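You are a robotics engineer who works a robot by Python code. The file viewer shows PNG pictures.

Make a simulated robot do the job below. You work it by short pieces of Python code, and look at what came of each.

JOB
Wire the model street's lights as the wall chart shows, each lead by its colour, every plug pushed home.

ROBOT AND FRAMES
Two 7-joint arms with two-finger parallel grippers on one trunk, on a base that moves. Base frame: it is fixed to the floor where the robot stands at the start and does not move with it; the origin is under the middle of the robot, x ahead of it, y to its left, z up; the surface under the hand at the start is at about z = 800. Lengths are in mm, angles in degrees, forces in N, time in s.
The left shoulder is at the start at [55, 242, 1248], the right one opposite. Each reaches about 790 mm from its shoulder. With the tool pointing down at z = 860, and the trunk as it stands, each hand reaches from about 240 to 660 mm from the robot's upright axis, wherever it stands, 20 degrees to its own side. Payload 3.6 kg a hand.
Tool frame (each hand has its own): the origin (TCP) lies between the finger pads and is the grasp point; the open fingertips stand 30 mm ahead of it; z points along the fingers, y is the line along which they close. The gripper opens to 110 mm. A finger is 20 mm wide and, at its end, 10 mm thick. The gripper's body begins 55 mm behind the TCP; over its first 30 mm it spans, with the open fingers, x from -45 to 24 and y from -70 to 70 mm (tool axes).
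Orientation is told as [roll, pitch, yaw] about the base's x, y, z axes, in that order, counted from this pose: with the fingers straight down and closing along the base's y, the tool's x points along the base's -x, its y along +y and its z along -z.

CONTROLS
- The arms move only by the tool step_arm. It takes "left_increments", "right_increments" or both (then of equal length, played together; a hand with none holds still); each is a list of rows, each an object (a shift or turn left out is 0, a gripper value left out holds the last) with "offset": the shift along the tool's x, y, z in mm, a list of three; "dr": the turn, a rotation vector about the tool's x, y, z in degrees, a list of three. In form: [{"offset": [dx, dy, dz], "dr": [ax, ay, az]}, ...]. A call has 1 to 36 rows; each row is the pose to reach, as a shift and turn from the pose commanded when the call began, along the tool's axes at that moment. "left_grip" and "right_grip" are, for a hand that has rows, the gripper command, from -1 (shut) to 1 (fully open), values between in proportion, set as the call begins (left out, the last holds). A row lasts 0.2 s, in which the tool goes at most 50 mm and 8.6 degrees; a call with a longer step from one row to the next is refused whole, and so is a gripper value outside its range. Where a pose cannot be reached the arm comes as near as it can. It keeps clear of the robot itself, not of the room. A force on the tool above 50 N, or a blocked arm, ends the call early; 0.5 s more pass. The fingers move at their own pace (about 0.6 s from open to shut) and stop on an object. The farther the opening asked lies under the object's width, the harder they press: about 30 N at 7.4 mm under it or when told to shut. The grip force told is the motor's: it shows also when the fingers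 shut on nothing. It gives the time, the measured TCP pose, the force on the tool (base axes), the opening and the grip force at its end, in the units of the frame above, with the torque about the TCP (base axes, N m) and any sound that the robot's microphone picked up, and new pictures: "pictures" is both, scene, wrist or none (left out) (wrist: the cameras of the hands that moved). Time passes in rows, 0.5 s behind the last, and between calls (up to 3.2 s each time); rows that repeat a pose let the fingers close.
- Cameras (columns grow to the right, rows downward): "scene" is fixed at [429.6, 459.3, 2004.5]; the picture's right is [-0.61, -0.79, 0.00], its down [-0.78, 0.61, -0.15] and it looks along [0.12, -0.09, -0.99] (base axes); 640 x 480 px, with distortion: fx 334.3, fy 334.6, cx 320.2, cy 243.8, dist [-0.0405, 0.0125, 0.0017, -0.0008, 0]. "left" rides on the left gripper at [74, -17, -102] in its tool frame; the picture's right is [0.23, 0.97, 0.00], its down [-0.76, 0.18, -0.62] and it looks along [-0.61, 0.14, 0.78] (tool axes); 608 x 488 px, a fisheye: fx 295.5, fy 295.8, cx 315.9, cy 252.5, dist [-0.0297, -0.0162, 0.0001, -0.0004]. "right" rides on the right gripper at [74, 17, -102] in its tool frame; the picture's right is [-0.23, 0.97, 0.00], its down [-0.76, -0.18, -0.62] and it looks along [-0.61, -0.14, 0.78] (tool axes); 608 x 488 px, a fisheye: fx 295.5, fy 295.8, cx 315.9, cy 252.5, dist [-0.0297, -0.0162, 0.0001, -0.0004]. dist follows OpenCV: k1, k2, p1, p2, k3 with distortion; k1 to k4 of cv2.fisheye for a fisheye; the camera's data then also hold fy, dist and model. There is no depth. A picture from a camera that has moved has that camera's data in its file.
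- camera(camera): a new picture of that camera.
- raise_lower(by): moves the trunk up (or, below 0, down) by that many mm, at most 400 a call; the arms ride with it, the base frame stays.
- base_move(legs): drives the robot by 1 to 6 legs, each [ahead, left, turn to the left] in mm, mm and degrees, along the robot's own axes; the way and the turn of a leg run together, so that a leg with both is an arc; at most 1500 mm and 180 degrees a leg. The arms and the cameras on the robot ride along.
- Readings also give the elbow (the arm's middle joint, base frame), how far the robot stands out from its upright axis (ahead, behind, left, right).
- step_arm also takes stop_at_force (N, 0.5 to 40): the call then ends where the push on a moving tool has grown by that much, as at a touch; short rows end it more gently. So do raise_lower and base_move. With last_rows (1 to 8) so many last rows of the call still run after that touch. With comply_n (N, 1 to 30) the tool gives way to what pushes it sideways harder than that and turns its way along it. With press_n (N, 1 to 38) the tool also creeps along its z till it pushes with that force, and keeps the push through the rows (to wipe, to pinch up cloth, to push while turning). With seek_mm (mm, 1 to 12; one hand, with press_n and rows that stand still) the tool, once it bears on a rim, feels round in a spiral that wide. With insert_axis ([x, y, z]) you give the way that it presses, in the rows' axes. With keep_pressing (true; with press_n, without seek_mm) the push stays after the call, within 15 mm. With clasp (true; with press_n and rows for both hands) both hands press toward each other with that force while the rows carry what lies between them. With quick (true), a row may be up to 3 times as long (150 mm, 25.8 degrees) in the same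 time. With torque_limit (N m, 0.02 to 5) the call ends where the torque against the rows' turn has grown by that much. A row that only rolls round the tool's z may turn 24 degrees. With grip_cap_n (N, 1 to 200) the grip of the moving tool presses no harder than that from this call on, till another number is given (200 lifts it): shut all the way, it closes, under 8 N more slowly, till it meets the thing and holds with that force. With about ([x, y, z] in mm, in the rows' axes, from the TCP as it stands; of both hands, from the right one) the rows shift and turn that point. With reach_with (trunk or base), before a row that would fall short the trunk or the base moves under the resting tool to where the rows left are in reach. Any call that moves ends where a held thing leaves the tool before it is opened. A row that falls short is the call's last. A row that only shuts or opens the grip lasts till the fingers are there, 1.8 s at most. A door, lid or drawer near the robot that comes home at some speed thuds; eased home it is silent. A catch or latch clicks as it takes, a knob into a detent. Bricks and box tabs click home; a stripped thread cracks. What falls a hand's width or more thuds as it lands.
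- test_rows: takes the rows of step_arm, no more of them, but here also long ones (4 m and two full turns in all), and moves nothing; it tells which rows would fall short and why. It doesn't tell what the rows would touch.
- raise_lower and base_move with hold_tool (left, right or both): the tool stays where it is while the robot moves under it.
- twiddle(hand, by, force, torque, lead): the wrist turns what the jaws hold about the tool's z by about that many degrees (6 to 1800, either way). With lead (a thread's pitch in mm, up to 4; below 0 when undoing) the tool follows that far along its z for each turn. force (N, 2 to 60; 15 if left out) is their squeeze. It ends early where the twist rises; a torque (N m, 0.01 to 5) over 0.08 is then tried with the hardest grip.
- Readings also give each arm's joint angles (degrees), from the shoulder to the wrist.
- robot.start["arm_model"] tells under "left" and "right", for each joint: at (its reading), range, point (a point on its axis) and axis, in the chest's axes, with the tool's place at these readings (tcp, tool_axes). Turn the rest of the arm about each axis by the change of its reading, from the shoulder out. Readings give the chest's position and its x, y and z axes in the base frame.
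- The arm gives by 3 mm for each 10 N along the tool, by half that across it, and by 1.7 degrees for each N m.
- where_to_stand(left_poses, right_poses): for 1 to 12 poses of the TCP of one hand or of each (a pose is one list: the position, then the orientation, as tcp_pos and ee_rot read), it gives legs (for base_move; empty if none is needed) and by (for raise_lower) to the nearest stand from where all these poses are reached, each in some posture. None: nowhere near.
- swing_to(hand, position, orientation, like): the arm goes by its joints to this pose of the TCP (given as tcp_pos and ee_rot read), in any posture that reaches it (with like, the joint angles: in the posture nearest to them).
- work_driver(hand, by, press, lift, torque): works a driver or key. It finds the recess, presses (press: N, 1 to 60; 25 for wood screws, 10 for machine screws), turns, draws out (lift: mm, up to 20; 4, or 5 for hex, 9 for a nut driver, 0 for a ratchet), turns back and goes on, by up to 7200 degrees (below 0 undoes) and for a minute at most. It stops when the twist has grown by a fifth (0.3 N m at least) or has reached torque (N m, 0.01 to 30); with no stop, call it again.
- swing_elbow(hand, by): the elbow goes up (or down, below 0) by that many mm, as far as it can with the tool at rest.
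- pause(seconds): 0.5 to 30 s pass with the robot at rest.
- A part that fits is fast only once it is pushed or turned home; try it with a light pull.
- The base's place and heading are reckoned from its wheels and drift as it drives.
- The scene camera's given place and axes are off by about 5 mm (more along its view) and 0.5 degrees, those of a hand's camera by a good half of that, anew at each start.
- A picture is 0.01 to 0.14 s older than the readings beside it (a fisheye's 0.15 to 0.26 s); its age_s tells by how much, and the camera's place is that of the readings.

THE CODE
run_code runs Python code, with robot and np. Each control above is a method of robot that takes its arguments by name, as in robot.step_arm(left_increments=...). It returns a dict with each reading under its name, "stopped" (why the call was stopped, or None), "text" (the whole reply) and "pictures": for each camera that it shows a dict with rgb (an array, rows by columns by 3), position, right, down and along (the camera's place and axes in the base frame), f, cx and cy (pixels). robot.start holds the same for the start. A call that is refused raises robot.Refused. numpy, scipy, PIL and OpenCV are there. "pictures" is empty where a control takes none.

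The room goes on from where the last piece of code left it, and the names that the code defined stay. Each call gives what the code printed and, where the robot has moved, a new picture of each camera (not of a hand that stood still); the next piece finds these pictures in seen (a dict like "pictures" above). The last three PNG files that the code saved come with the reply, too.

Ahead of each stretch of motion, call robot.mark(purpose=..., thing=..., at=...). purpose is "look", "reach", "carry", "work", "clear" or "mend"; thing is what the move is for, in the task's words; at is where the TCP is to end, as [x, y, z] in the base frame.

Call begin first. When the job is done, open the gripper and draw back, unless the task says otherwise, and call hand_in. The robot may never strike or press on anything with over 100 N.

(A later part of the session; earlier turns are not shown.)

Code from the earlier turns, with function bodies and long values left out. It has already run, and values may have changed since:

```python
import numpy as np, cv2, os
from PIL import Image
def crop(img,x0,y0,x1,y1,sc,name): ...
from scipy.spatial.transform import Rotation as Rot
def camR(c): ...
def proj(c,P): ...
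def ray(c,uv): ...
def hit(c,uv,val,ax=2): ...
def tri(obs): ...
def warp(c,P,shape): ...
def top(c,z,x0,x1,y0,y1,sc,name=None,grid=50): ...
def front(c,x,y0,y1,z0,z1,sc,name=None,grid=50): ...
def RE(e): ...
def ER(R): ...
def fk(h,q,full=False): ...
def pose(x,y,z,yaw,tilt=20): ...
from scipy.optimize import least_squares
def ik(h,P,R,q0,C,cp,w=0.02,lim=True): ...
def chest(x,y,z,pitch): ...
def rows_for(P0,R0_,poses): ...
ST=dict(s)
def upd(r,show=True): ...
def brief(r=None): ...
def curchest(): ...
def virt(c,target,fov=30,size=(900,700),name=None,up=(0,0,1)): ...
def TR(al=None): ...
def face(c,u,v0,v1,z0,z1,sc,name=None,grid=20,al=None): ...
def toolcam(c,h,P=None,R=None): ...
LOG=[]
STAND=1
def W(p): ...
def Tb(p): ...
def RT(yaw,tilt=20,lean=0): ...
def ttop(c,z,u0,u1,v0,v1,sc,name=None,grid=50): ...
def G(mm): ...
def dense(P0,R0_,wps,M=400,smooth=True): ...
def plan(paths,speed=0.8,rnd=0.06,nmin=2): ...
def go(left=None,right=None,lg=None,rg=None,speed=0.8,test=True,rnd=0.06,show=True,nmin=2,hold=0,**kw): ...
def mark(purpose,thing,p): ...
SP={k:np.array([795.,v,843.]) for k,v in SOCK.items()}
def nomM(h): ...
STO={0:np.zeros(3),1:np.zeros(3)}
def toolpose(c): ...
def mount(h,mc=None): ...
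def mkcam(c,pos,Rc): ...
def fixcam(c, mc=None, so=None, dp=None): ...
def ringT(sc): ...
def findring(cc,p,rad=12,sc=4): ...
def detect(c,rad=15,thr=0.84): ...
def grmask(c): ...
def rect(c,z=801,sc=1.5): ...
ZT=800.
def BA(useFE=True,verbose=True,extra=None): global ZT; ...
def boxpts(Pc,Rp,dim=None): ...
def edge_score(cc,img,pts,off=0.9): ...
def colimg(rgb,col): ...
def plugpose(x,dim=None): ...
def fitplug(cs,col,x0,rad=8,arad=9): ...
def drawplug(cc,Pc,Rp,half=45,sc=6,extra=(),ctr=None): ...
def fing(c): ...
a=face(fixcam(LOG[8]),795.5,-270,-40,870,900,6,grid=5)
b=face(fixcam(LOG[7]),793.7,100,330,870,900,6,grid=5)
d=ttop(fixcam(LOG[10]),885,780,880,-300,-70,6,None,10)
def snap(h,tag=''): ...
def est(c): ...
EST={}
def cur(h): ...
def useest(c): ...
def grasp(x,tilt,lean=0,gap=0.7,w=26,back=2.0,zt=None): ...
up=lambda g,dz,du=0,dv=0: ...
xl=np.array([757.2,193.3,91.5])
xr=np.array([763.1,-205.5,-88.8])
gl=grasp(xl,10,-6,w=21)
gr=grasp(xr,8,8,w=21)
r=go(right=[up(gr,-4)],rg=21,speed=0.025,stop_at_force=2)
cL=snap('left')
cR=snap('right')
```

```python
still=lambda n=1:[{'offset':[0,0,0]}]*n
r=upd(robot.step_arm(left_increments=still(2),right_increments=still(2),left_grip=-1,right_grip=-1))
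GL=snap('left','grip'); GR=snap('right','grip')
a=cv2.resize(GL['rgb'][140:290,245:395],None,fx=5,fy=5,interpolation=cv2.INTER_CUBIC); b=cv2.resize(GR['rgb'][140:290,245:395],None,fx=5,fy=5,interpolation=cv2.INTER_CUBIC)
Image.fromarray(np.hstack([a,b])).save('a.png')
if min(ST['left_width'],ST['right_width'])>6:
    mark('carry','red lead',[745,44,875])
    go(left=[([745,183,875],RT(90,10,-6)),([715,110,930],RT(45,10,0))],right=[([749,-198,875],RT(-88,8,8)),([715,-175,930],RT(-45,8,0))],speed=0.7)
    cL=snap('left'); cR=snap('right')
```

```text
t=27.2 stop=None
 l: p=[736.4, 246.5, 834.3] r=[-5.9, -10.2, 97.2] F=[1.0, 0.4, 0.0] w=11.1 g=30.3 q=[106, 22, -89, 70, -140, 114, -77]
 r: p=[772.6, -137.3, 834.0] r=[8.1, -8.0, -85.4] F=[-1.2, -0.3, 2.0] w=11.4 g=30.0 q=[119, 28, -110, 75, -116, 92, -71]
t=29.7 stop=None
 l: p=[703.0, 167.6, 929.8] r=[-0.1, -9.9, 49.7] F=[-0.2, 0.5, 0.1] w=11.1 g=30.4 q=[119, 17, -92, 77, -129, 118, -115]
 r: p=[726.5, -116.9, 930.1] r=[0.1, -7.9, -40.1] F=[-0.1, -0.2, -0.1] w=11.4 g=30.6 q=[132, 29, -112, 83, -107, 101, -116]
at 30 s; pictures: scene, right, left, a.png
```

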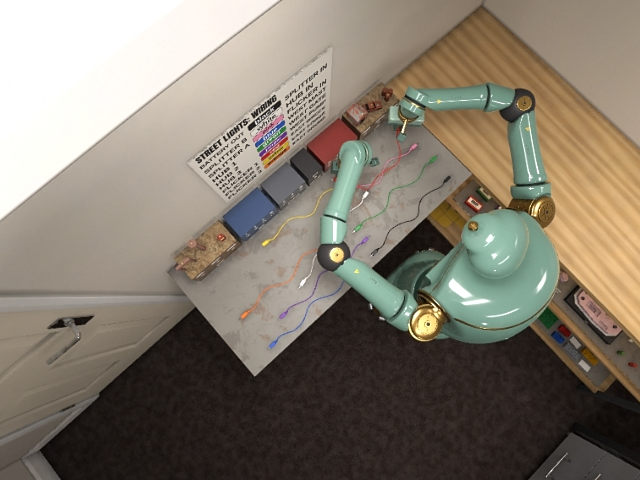

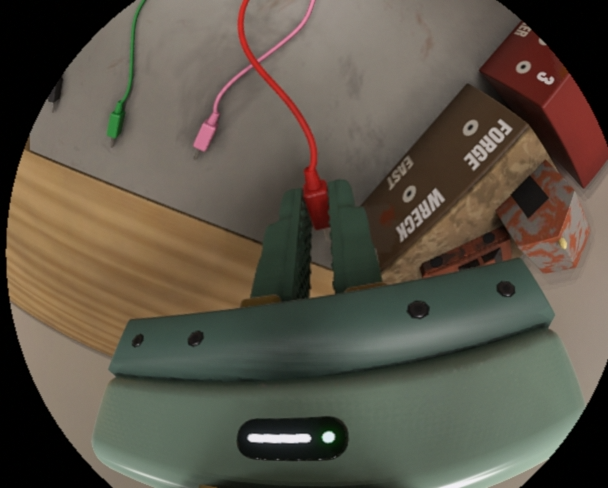

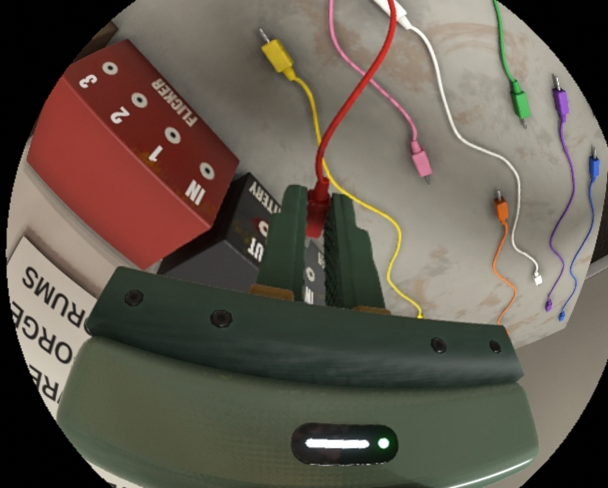

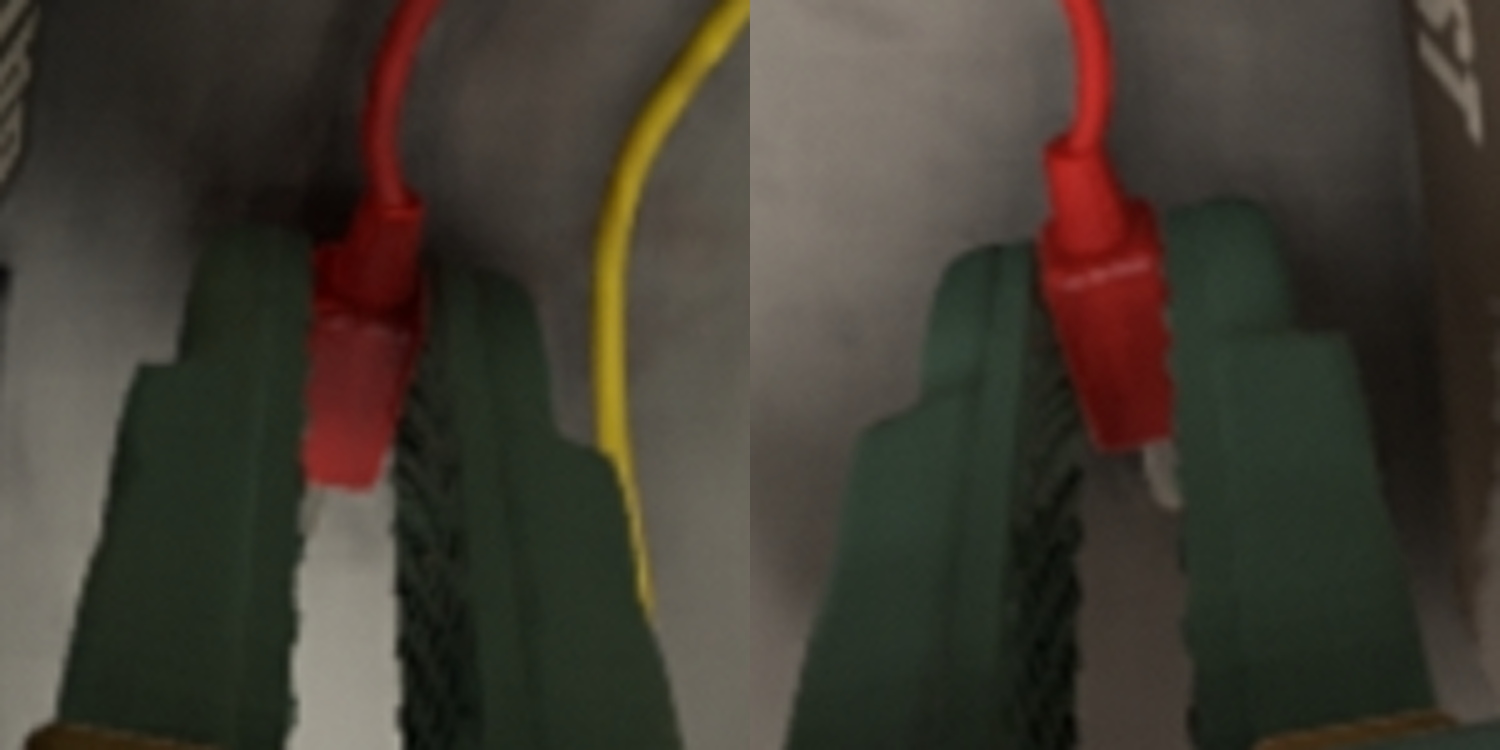

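```python
def tcam(c): return mkcam(c,*mount(c['hand']))
def inhand(c,x):
    P,R=est(c); Pc,Rp=plugpose(x)
    p=R.T@(Pc-P); a=R.T@Rp[:,0]; th=np.degrees(np.arctan2(a[2],-a[0]))
    return np.array([p[0],0,p[2],th]),p
def ihpose(ih):
    th=np.radians(ih[3]); a=np.array([-np.cos(th),0,np.sin(th)]); y=np.array([0,1.,0])
    return np.array(ih[:3]),np.array([a,y,np.cross(a,y)]).T
IH={}
IH['left'],p=inhand(GL,xl); print(IH['left'],p)
IH['right'],p=inhand(GR,xr); print(IH['right'],p)
def showhand(cs,name='a.png',half=40,sc=9,extra={}):
    Image.fromarray(np.hstack([drawplug(tcam(c),*ihpose(IH[c['hand']]),half,sc,extra.get(c['hand'],())) for c in cs])).save(name)
showhand([GL,GR],'a.png'); showhand([cL,cR],'b.png')
for c in LOG[11:]: print(c['hand'],list(detect(c,4)))
```

```text
[-3.10445683  0.         29.07483453 10.2674568 ] [-3.10445683 -0.27709584 29.07483453]
[-1.96029855  0.         28.61541208  8.18802274] [-1.96029855 -0.07634397 28.61541208]
left ['BAT']
right ['WRECK']
left []
right ['WRECK']
left []
right ['WRECK']
left ['SIN', 'BAT', 'FIN', 'F1', 'F2', 'F3']
right ['F3', 'FORGE', 'WRECK']
at 30 s; pictures: a.png, b.png
```

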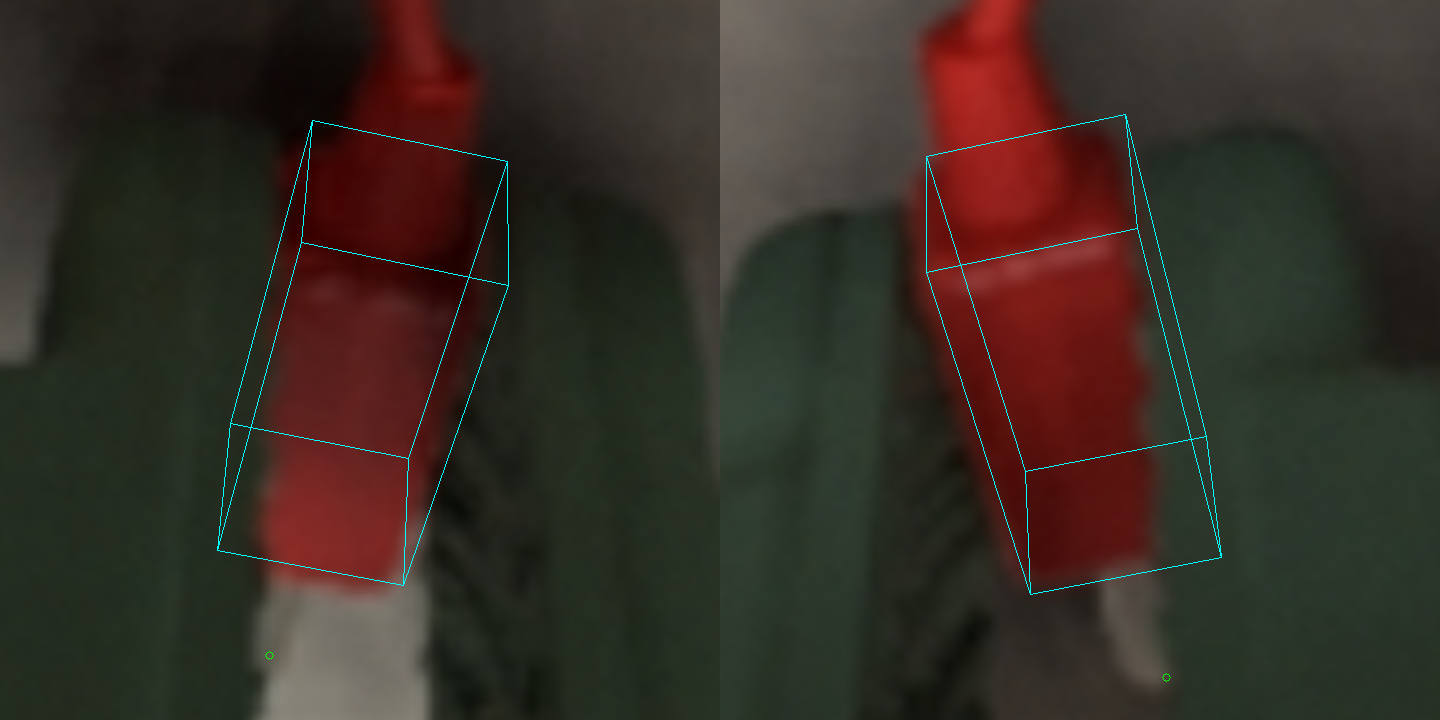

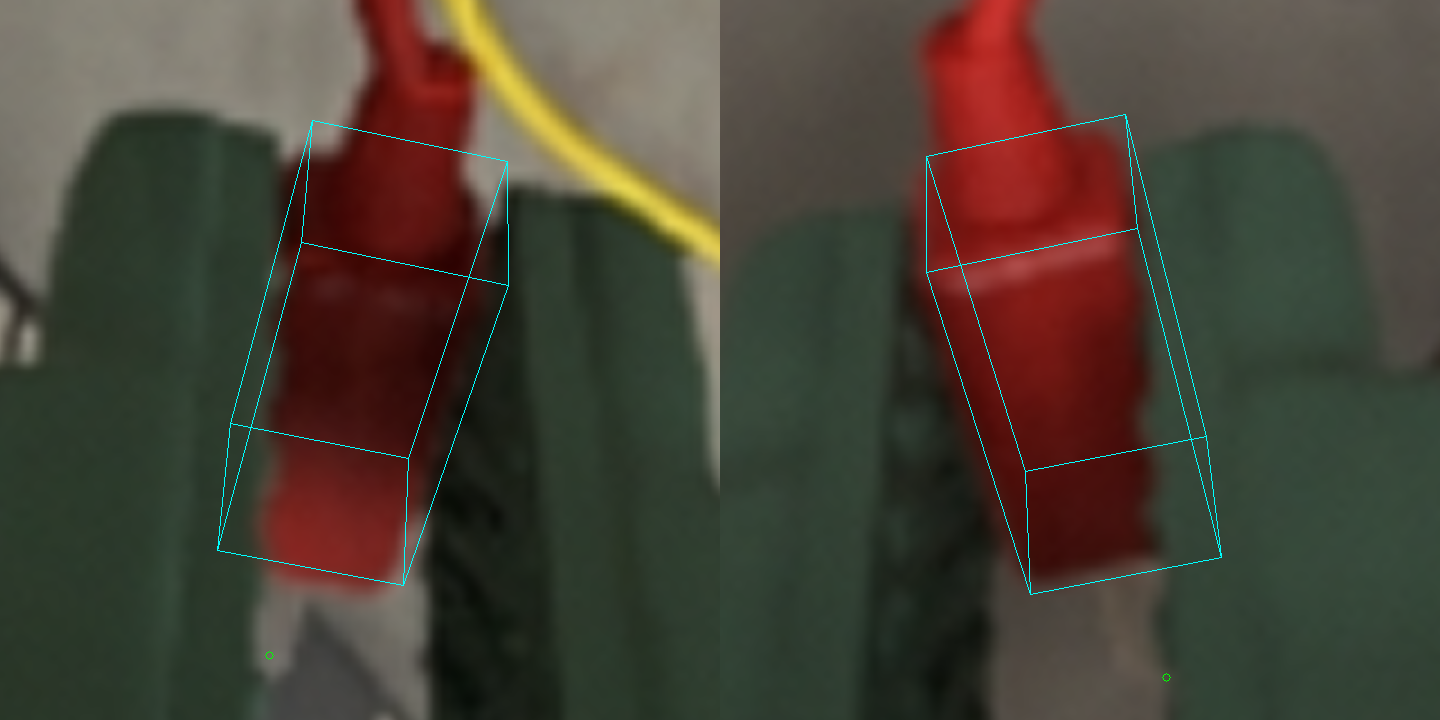

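```python
DIM=np.array([22.8,11.2,11.]); PIN=14.6
IH['left'][0]-=0.8; IH['left'][1]=-0.9; IH['right'][0]-=0.3; IH['right'][1]=-0.8
YAW=0.32
def fromworld(p,stand=None):
    # table-frame world point -> table-frame point in the present (drifted) base frame
    so=STO[STAND if stand is None else stand]; Z=Rot.from_euler('z',so[2],degrees=True).as_matrix(); c0=np.array([700,300,0.])
    return Tb(Z.T@(W(p)-c0-np.r_[so[:2],0])+c0)
def inspose(h,sock,d,dv=0,dz=0):
    ih=IH[h]; yaw=YAW-STO[STAND][2]; R=RT(yaw,ih[3]); Rt=TR().T@R; a=np.array([np.cos(np.radians(yaw)),np.sin(np.radians(yaw)),0])
    return fromworld(SP[sock])+np.array([0,dv,dz])-a*(DIM[0]/2+PIN+d)-Rt@ih[:3],R
def refine(c,rad=5,prior=(.7,.12),thr=0.82):
    c['dp']=np.zeros(6); detect(c,rad,thr)
    if not c['rings']: return c
    def f(d):
        cc=fixcam(c,dp=d)
        return np.r_[(proj(cc,[W(SP[k]) for k in c['rings']])-np.array(list(c['rings'].values()))).ravel()/0.4,d/np.repeat(prior,3)]
    c['dp']=least_squares(f,np.zeros(6)).x; c['res']=f(c['dp'])[:-6]*0.4; return c
def toworld(P,R,stand=None):
    so=STO[STAND if stand is None else stand]; Z=Rot.from_euler('z',so[2],degrees=True).as_matrix(); c0=np.array([700,300,0.])
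    return Z@(P-c0)+c0+np.r_[so[:2],0],Z@R
def pinerr(c,sock):
    P,R=toworld(*est(c),c['stand']); pc,Rp=ihpose(IH[c['hand']])
    tip=Tb(P+R@(pc+Rp[:,0]*(DIM[0]/2+PIN))); a=Tb(R@Rp[:,0])
    return tip-SP[sock],np.degrees([np.arctan2(a[1],a[0]),np.arcsin(a[2])])
def sockin(c,sock):
    P,R=toworld(*est(c),c['stand']); return [R.T@(W(SP[sock])-P)]
for c in(cL,cR): refine(c); print(c['dp'].round(2),c['res'].round(2)); useest(c)
mark('carry','red lead',inspose('left','F1',12)[0])
go(left=[inspose('left','F1',30,0,12),inspose('left','F1',12)],right=[inspose('right','WRECK',30,0,12),inspose('right','WRECK',12)],speed=0.7)
cL=refine(snap('left')); cR=refine(snap('right'))
for c,k in((cL,'F1'),(cR,'WRECK')): print(list(c['rings']),c['dp'].round(2),c.get('res',np.zeros(1)).round(2),pinerr(c,k))
showhand([cL,cR],half=60,sc=6,extra=dict(left=sockin(cL,'F1'),right=sockin(cR,'WRECK')))
```

```text
[ 0.05  2.29 -0.69  0.05  0.02  0.16] [-0.2  -0.41  0.41  0.26 -0.09 -0.14  0.02  0.08  0.14  0.18  0.2   0.35]
[ 0.06  0.02 -0.63  0.02  0.03 -0.07] [ 0.02  0.35 -0.06 -0.02 -0.05 -0.38]
t=32.1 stop=None
 l: p=[741.4, 104.6, 871.5] r=[-0.3, -10.4, 5.1] F=[0.4, -0.3, -0.6] w=11.1 g=30.0 q=[113, 8, -94, 66, -123, 100, -152]
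 r: p=[762.5, -106.9, 873.1] r=[-0.1, -8.0, 4.7] F=[0.3, 0.0, 0.2] w=11.4 g=30.2 q=[125, 28, -112, 77, -104, 88, -159]
['H2', 'H3', 'HIN', 'SA', 'SB', 'SIN', 'BAT', 'F2', 'F3', 'FORGE', 'WRECK'] [-0.47  1.1  -0.54  0.    0.02 -0.07] [-0.   -0.02  0.02 -0.04 -0.06 -0.01 -0.13  0.01 -0.07  0.02  0.   -0.01
  0.12  0.02  0.21 -0.01  0.12  0.03 -0.09 -0.08 -0.1  -0.09] (array([-11.7142034 ,  -0.45839745,  -1.65252019]), array([0.26929038, 0.10954675]))
['F1', 'F2', 'F3', 'FORGE', 'DRUMS'] [-1.23 -0.73 -0.68 -0.06  0.03  0.04] [ 0.01  0.04  0.02 -0.11  0.04 -0.12 -0.07 -0.08 -0.16  0.01] (array([-13.8809201 ,   0.31833375,  -0.1699827 ]), array([ 0.03539782, -0.22232327]))
at 32 s; pictures: scene, right, left, a.png
```

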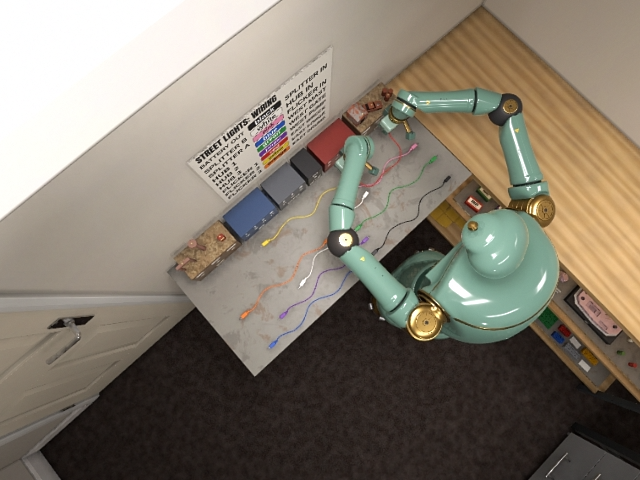

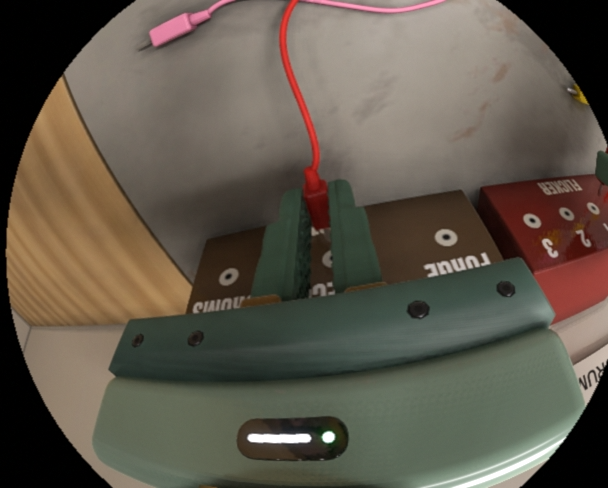

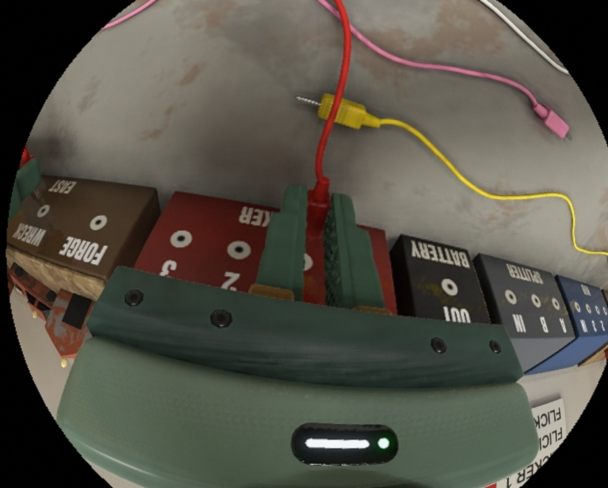

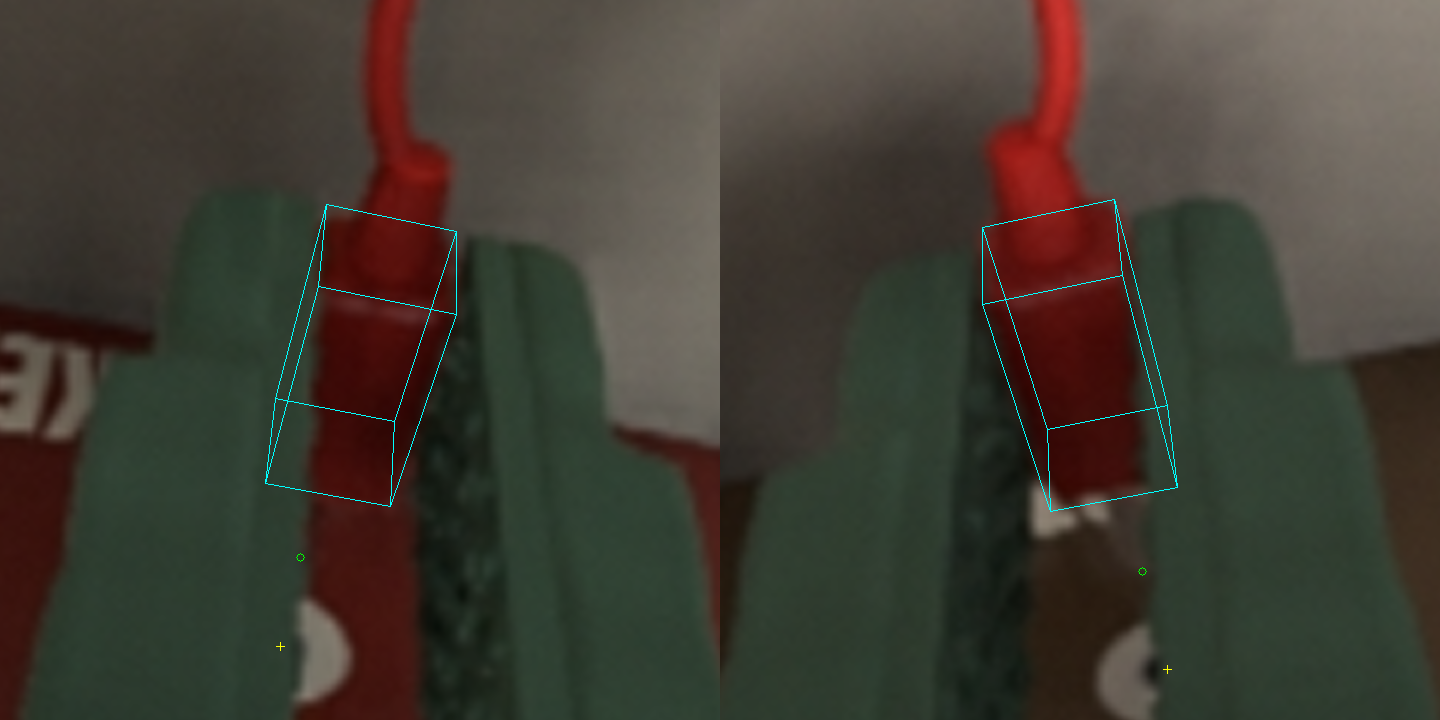

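```python
BA()
IH['left'],p=inhand(GL,fitplug([LOG[i] for i in(5,7,9,11)],'red',xl,0,0)); print(IH['left'],p)
IH['right'],p=inhand(GR,fitplug([LOG[i] for i in(8,10,12)],'red',xr,0,0)); print(IH['right'],p)
def cross(cv,ch,half=28,sc=12):
    P,R=toworld(*est(ch),ch['stand']); pc,Rp=ihpose(IH[ch['hand']])
    return drawplug(fixcam(cv),P+R@pc,R@Rp,half,sc,ctr=P+R@(pc+Rp[:,0]*15))
Image.fromarray(np.hstack([cross(cR,cL),cross(cL,cR)])).save('a.png')
showhand([GL,GR],'b.png')
for c,k in((cL,'F1'),(cR,'WRECK')): print(c['dp'].round(2),pinerr(c,k))
```

```text
rms 0.11021834541656123 0.1066796920460007 dp [0.32 0.57 0.35 0.04 0.03 0.04]
left [-1.04  0.38  0.79 -0.06 -0.22  0.02] +- [0.42 0.39 1.1  0.05 0.07 0.06]
right [-3.06 -2.09  0.94  0.31 -0.32  0.15] +- [0.34 0.4  1.14 0.06 0.07 0.06]
stands {0: array([ 2.79,  0.85, -0.04]), 1: array([0., 0., 0.])}
u0,slope,zs,zt [ 7.9373e+02 -3.8000e-01  8.4523e+02  8.0065e+02] [0.36 0.07 1.21 1.23]
{'GATE': 676.7, 'MAST': 607.3, 'PUMP': 538.1, 'H1': 470.7, 'H2': 432.9, 'H3': 395.1, 'HIN': 357.3, 'SA': 299.2, 'SB': 259.5, 'SIN': 219.7, 'BAT': 150.8, 'FIN': 82.2, 'F1': 44.2, 'F2': 6.0, 'F3': -31.8, 'FORGE': -99.7, 'WRECK': -169.5, 'DRUMS': -239.3}
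[-3.71733411  0.         29.12168024 10.2552958 ] [-3.71733411  0.5614417  29.12168024]
[-1.28294165  0.         28.7746428   8.25234678] [-1.28294165  0.06780294 28.7746428 ]
[-0.71  0.33 -0.21  0.05  0.02 -0.04] (array([-12.14575849,  -0.29256629,  -1.69063582]), array([0.30312275, 0.12716126]))
[-0.86 -0.53 -0.5  -0.06  0.02  0.04] (array([-14.58579356,   1.11468316,  -0.6029622 ]), array([ 0.03976417, -0.2736004 ]))
at 32 s; pictures: a.png, b.png
```

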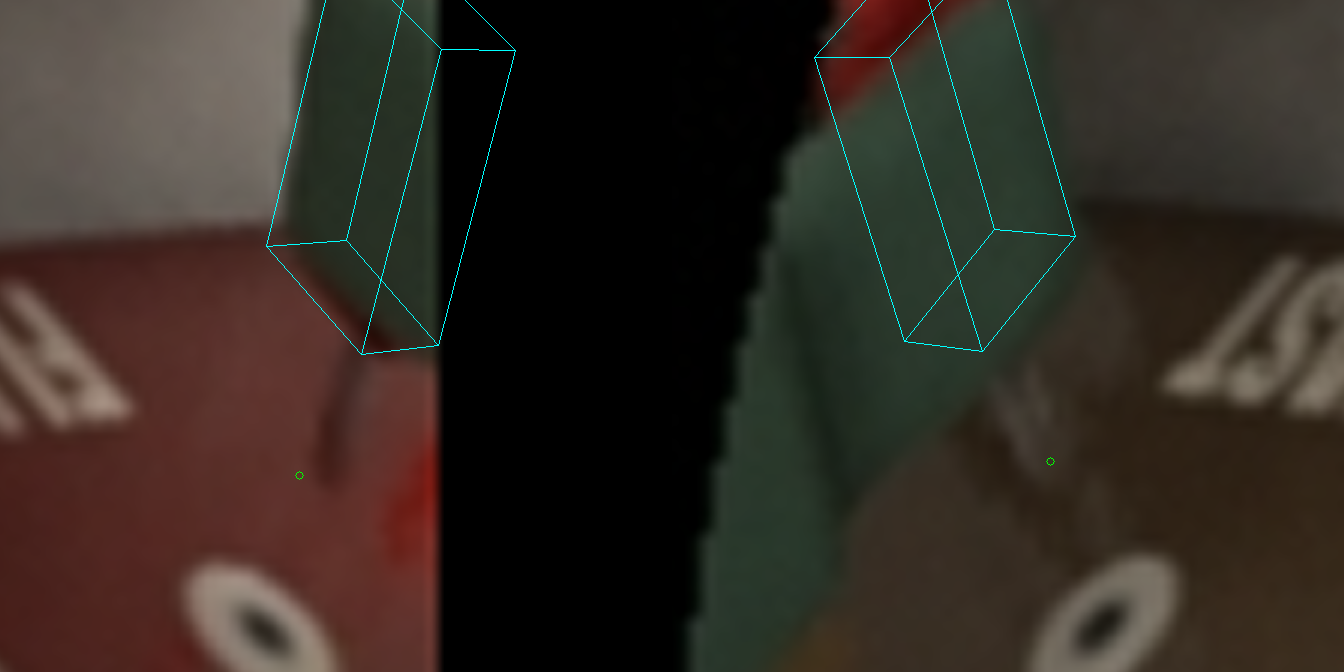

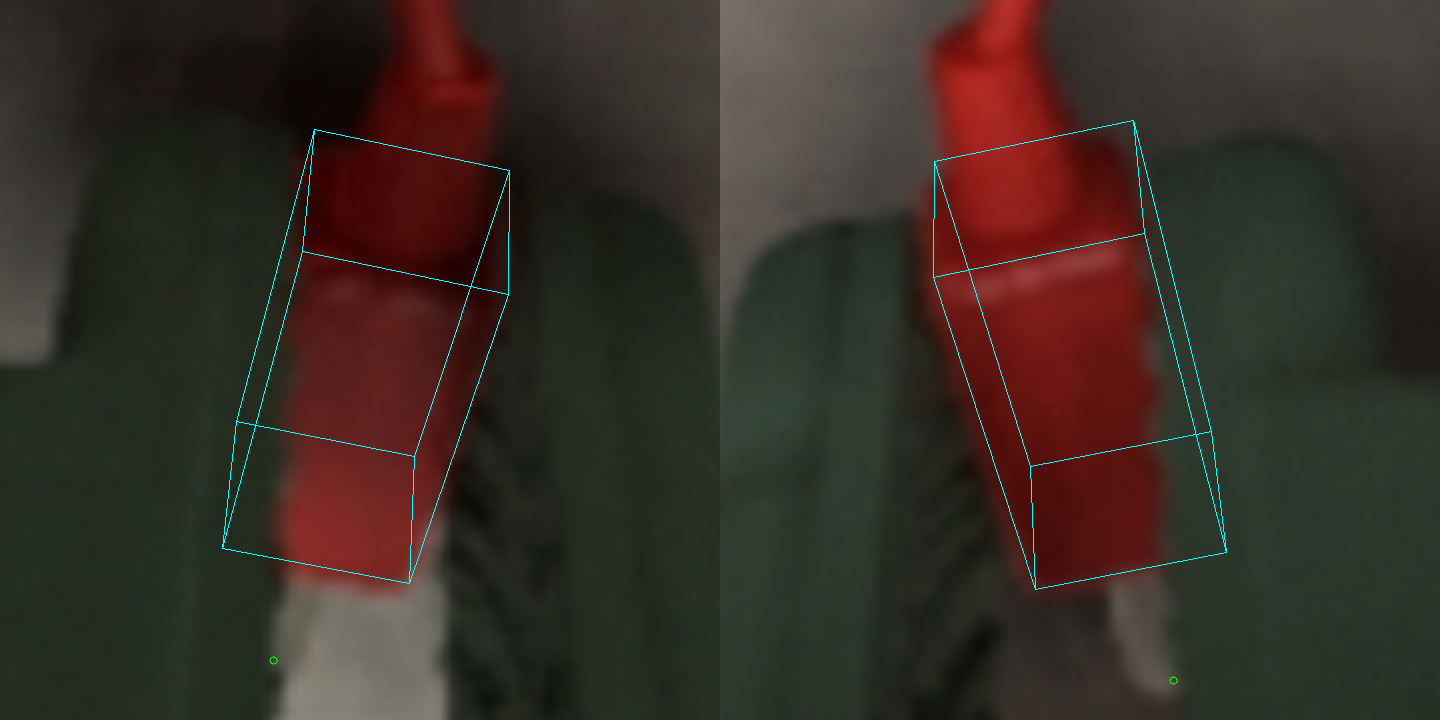

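```python
def px(cc,ctr,half,sc,xy): return np.array(xy)/sc-half+proj(cc,ctr)[0].round()
for ch,cv,cg,own,oth in((cR,cL,GR,(1152-720,672),(1040-672,460)),(cL,cR,GL,(277,655),(335,470))):
    h=ch['hand']; P,R=toworld(*est(ch),ch['stand']); pc,Rp=ihpose(IH[h])
    u1=px(tcam(cg),pc,40,9,own); u2=px(fixcam(cv),P+R@(pc+Rp[:,0]*15),28,12,oth)
    X,res=tri([(fixcam(ch),u1),(fixcam(cv),u2)]); xt=R.T@(X-P)
    print(h,xt.round(2),res,'in plug frame',(Rp.T@(xt-pc)).round(2),'vs socket',(Tb(X)-SP['F1' if h=='left' else 'WRECK']).round(2))
```

```text
right [-26.68  -1.19  32.61] [array([0.2, 0.7]), array([ 0.1, -0.5])] in plug frame [25.69 -1.19 -0.15] vs socket [-14.9   -0.08  -0.75]
left [-26.63  -0.25  30.25] [array([-0.1,  0.6]), array([-0.1, -0.4])] in plug frame [22.75 -0.25  2.97] vs socket [-15.4   -0.55   1.28]
at 32 s; pictures: none, as the robot has not moved
```

```python
YAW=0.38
IH['right']=np.array([-1.9,-1.0,28.9,8.2])
useest(cR); useest(cL)
mark('work','red plug into EAST WRECK',inspose('right','WRECK',-PIN)[0])
r=go(right=[inspose('right','WRECK',4)],speed=0.1)
cR=refine(snap('right')); useest(cR); print(pinerr(cR,'WRECK'))
r=go(right=[inspose('right','WRECK',1),inspose('right','WRECK',-PIN-2)],speed=0.03,stop_at_force=5)
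cR=refine(snap('right')); print(pinerr(cR,'WRECK'),r['right_ft_torque']); print(r['text'][-300:])
```

```text
t=33.0 stop=None
 l: p=[741.3, 104.5, 871.6] r=[-0.2, -10.4, 5.1] F=[-0.1, 0.3, 0.4] w=11.1 g=30.1 q=[113, 8, -94, 66, -123, 100, -152]
 r: p=[771.7, -105.7, 873.5] r=[0.0, -8.6, 5.3] F=[0.1, -0.2, 0.4] w=11.4 g=30.0 q=[124, 27, -112, 75, -104, 88, -161]
(array([-5.75952502,  0.50429682, -0.66854639]), array([0.60910658, 0.31205042]))
t=35.5 stop=stopped in row 10 (right hand): the force on the tool changed by as much as was asked; the commanded pose now lies on the row's line, as far along as the tool got
 l: p=[741.6, 104.6, 871.5] r=[-0.2, -10.3, 5.1] F=[-0.2, -0.1, 0.5] w=11.1 g=29.9 q=[113, 8, -94, 66, -123, 100, -152]
 r: p=[782.1, -106.9, 872.3] r=[0.0, -8.0, 5.3] F=[3.2, -0.6, -0.8] w=11.3 g=29.7 q=[123, 25, -112, 70, -103, 89, -164]
(array([ 7.15776348, -0.31030028, -0.48733322]), array([ 0.58997382, -0.20125452])) [-0.04, -0.09, 0.0]
 429.0]
chest position: [203.1, 31.8, 1037.6]
chest axes: [[0.9466, 0.079, -0.3127], [-0.0831, 0.9965, 0.0001], [0.3116, 0.0259, 0.9499]]
stopped in row 10 (right hand): the force on the tool changed by as much as was asked; the commanded pose now lies on the row's line, as far along as the tool got
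at 35 s; pictures: scene, right
```

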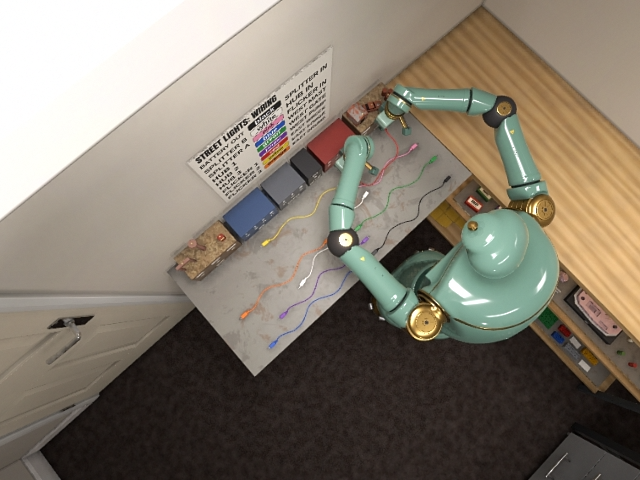

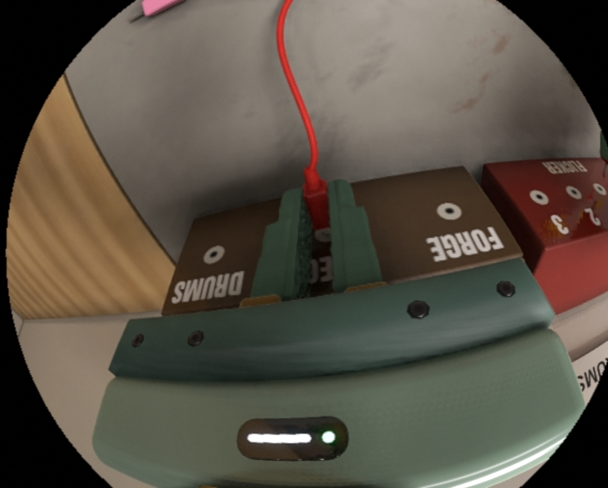

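```python
def push(h,d,n,force=None,dv=0,dz=0,**kw):
    P,R=cur(h); yaw=np.radians(YAW-STO[STAND][2]); D=W([d*np.cos(yaw),d*np.sin(yaw)+dv,dz])
    rows=[{'offset':[float(v) for v in R.T@D*(i+1)/n]} for i in range(n)]
    if force: kw['stop_at_force']=force
    r=upd(robot.step_arm(**{h+'_increments':rows},**kw),False)
    snd=[l for l in r['text'].split('\n') if 'sound' in l.lower() or 'click' in l.lower() or 'microphone' in l.lower() or 'heard' in l.lower()]
    print(h,'t',r['time_s'],'p',Tb(r[h+'_tcp_pos']).round(1),'F',Tb(r[h+'_contact_force']).round(1),'T',r[h+'_ft_torque'],'w',r[h+'_width'],(r['stopped'] or '')[:40],snd)
    return r
r=push('right',11,8,22)
cR=refine(snap('right')); print(pinerr(cR,'WRECK')); print(r['text'][-400:])
showhand([cR],half=50,sc=7,extra=dict(right=sockin(cR,'WRECK')))
```

```text
right t 37.5 p [ 777.2 -169.8  873.7] F [-8.1 -1.3 -2.4] T [-0.06, 0.25, -0.01] w 11.3  ['heard: snap']
(array([13.39477943, -0.22149851, -0.53416101]), array([ 0.51266911, -0.68296879]))
12.2, 66.9, -102.2, 89.7, -167.0]
right_elbow: [539.3, -285.9, 1096.6]
right joints allow a turn about the tool's z of: [360.0, 0.0]
trunk travel left (down, up): [-151.0, 612.0]
robot x, y, heading: [88.2, 19.8, 4.7]
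stands out: [722.0, 300.0, 324.0, 421.0]
chest position: [202.2, 31.6, 1037.7]
chest axes: [[0.9468, 0.0789, -0.3119], [-0.083, 0.9965, 0.0002], [0.3109, 0.0257, 0.9501]]
heard: snap
at 38 s; pictures: scene, right, a.png
```

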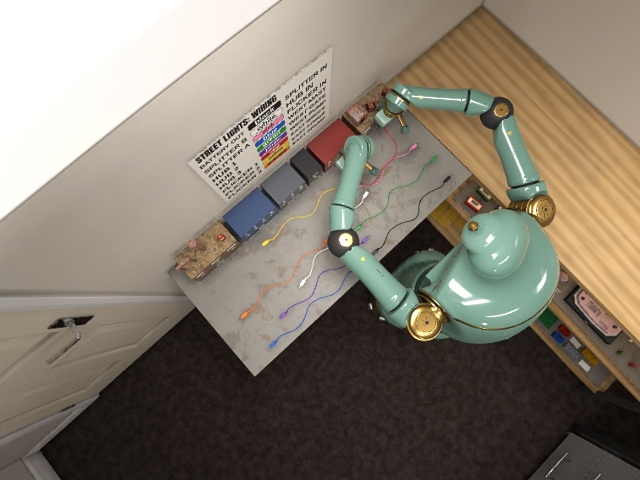

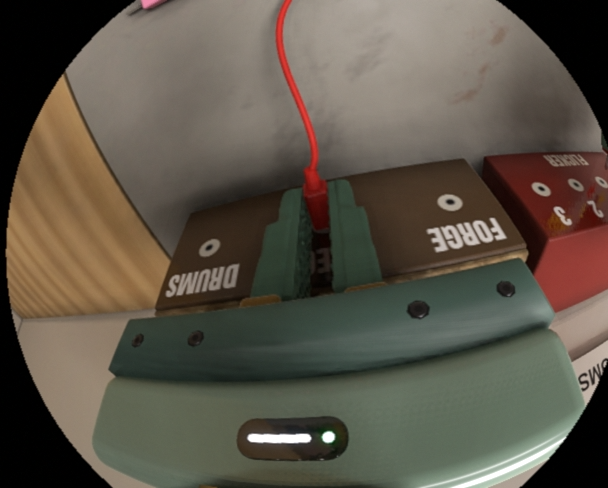

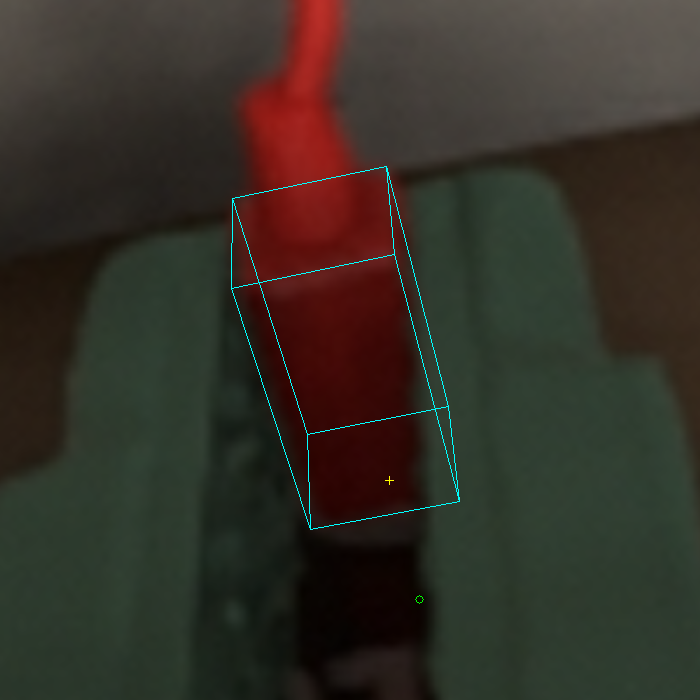

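```python
r=push('right',2,2,10)
c=refine(snap('right')); print(pinerr(c,'WRECK'))
r=push('right',-5.5,5)
c=refine(snap('right')); print(pinerr(c,'WRECK'))
```

```text
right t 38.2 p [ 778.4 -170.9  872.8] F [-10.4   0.4  -3.9] T [-0.01, 0.36, 0.01] w 11.3  []
(array([14.60058305, -0.31987545, -0.68857606]), array([ 0.59735359, -0.81448231]))
right t 39.4 p [ 778.  -170.8  872.4] F [ 3.4 -1.4 -3. ] T [-0.05, 0.03, 0.0] w 11.3  []
(array([14.63090344, -0.31410324, -0.53258199]), array([ 0.63067174, -0.02589321]))
at 39 s; pictures: scene
```

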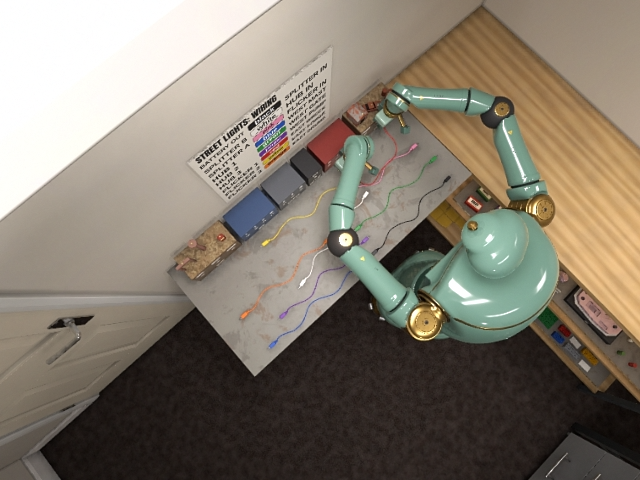

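```python
r=push('right',9,5,24)
c=refine(snap('right')); print(pinerr(c,'WRECK'))
cv=refine(snap('left'))
Image.fromarray(np.hstack([cross(cv,c),drawplug(tcam(c),*ihpose(IH['right']),42,8)])).save('a.png')
```

```text
right t 40.7 p [ 778.5 -170.8  872.9] F [-19.7  -2.1  -1.4] T [-0.06, 0.45, -0.01] w 11.3  []
(array([14.64653758, -0.390091  , -0.75221515]), array([ 0.55503794, -1.15548349]))
at 41 s; pictures: scene, a.png
```

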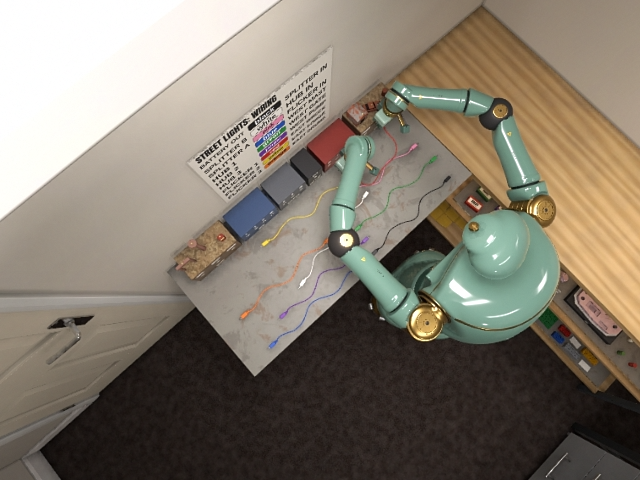

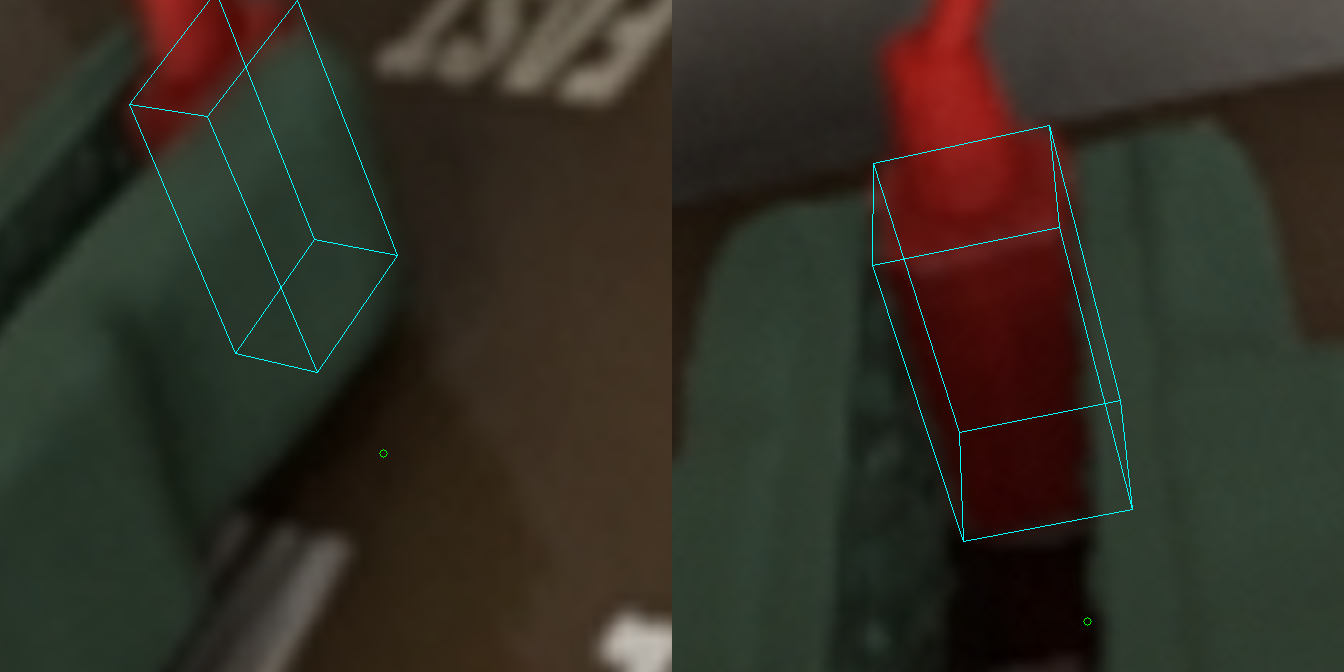

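```python
def release(h,w=24):
    return upd(robot.step_arm(**{h+'_increments':still(1),h+'_grip':G(w)}),False)
mark('clear','red plug in EAST WRECK',[740,-135,905])
r=push('right',-7.5,2)
release('right')
p=Tb(cur('right')[0])
go(right=[(p+[-6,0,25],cur('right')[1]),([735,-135,905],RT(0,15))],speed=0.6)
cv=refine(snap('right')); cL=refine(snap('left'))
def avg(h,c,n=5):
    c['rgb']=np.mean([c['rgb']]+[robot.camera(camera=h)['pictures'][h]['rgb'] for _ in range(n)],0).round().astype(np.uint8)
avg('right',cv); avg('left',cL)
print(pinerr(cL,'F1'),list(cv['rings']))
def gam(im,g=0.6): return (255*(im/255.)**g).astype(np.uint8)
Image.fromarray(gam(np.hstack([cross(cv,cL,24,15),drawplug(tcam(cL),*ihpose(IH['left']),45,8)]))).save('a.png')
```

```text
right t 41.3 p [ 778.1 -170.7  872.6] F [-2.  -1.1 -1.2] T [-0.05, 0.13, -0.06] w 11.3  []
t=43.4 stop=None
 l: p=[741.1, 104.3, 871.8] r=[-0.2, -10.4, 5.1] F=[-0.1, -0.4, 0.4] w=11.1 g=29.9 q=[113, 8, -94, 66, -123, 100, -152]
 r: p=[744.3, -75.2, 904.1] r=[0.3, -15.1, 4.6] F=[-0.2, -0.6, 0.7] w=24.0 g=0.1 q=[129, 28, -110, 88, -109, 86, -147]
(array([-11.47756707,  -0.23747199,  -1.48785594]), array([0.38173989, 0.13672931])) ['F1', 'F2', 'F3', 'DRUMS']
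at 43 s; pictures: scene, right, a.png
```

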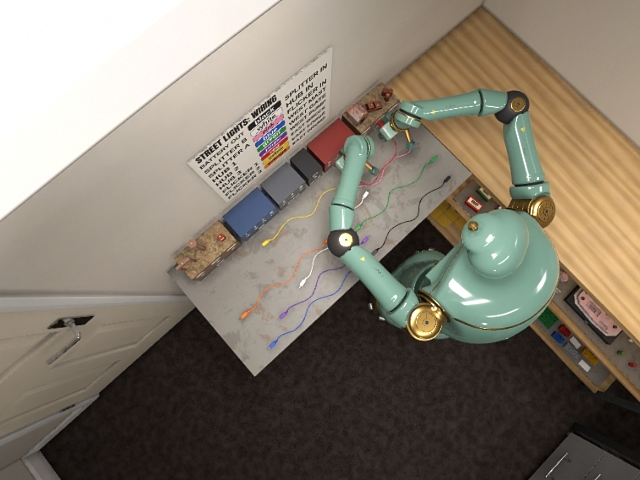

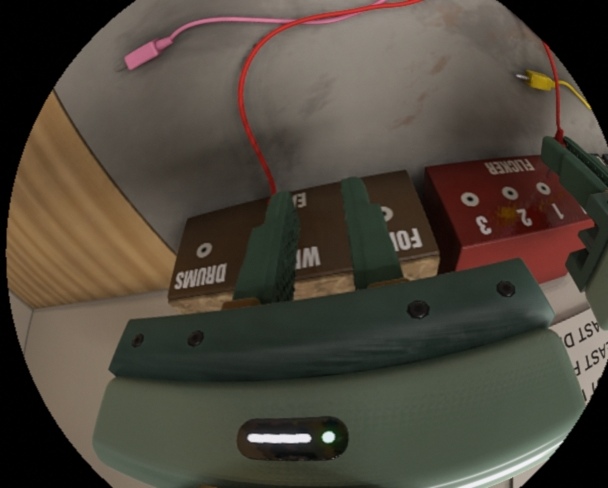

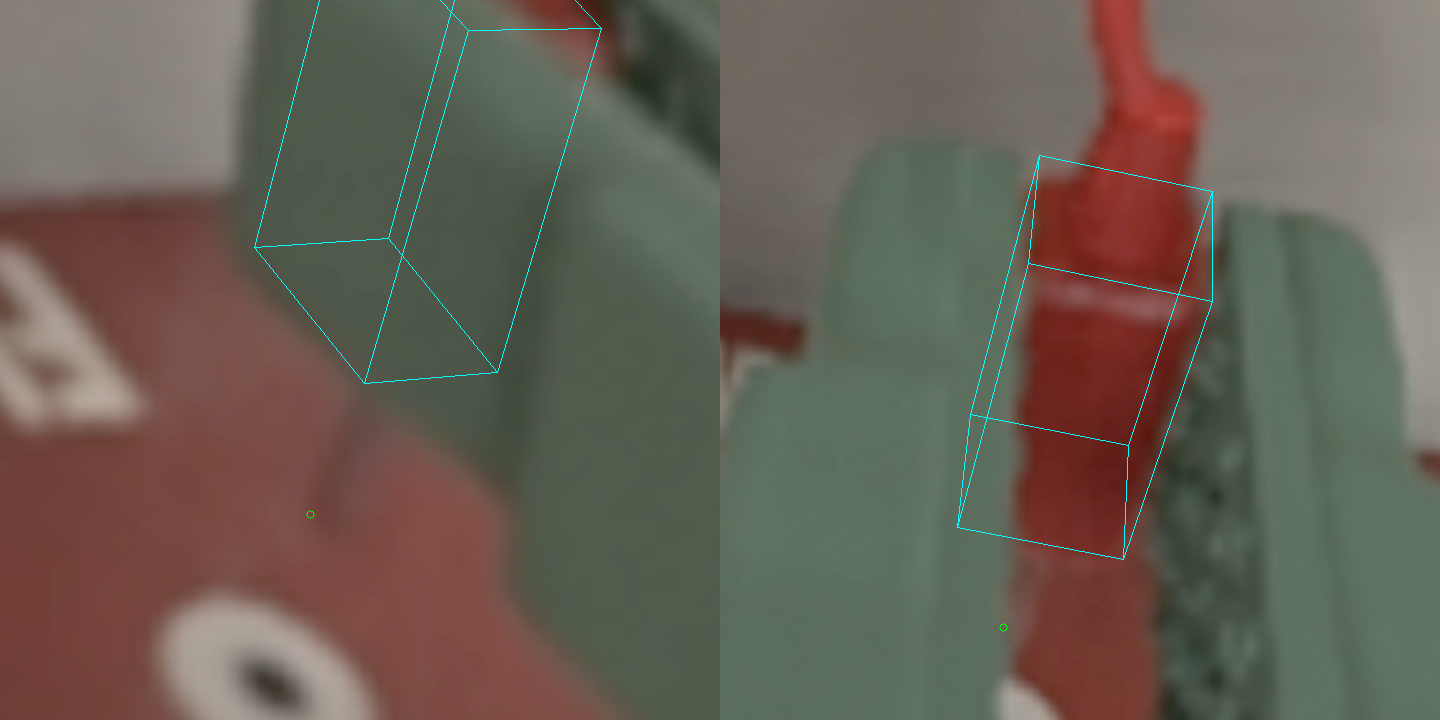

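```python
IH['left']=np.array([-3.6,-0.2,27.2,10.25])
useest(cL); print(pinerr(cL,'F1'))
mark('work','red plug into FLICKER 1',inspose('left','F1',-PIN)[0])
r=go(left=[inspose('left','F1',4,0,-0.3),inspose('left','F1',-5,0,-0.3)],speed=0.05,stop_at_force=4,rnd=0.03)
cL=refine(snap('left')); print(pinerr(cL,'F1'),r['left_ft_torque'])
```

```text
(array([-11.93833926,  -0.43147522,   0.38448701]), array([0.38176554, 0.14202505]))
t=45.2 stop=None
 l: p=[758.6, 106.7, 872.2] r=[-0.3, -10.3, 5.3] F=[-2.9, -0.1, 1.9] w=11.1 g=30.2 q=[113, 5, -94, 59, -122, 100, -156]
 r: p=[742.1, -74.6, 905.6] r=[0.3, -15.1, 4.6] F=[0.4, 0.2, 0.1] w=24.0 g=0.0 q=[129, 28, -110, 88, -108, 86, -147]
(array([3.26165617, 0.03137342, 0.12672478]), array([0.48827831, 0.04878043])) [-0.03, 0.01, 0.0]
at 45 s; pictures: scene, left
```

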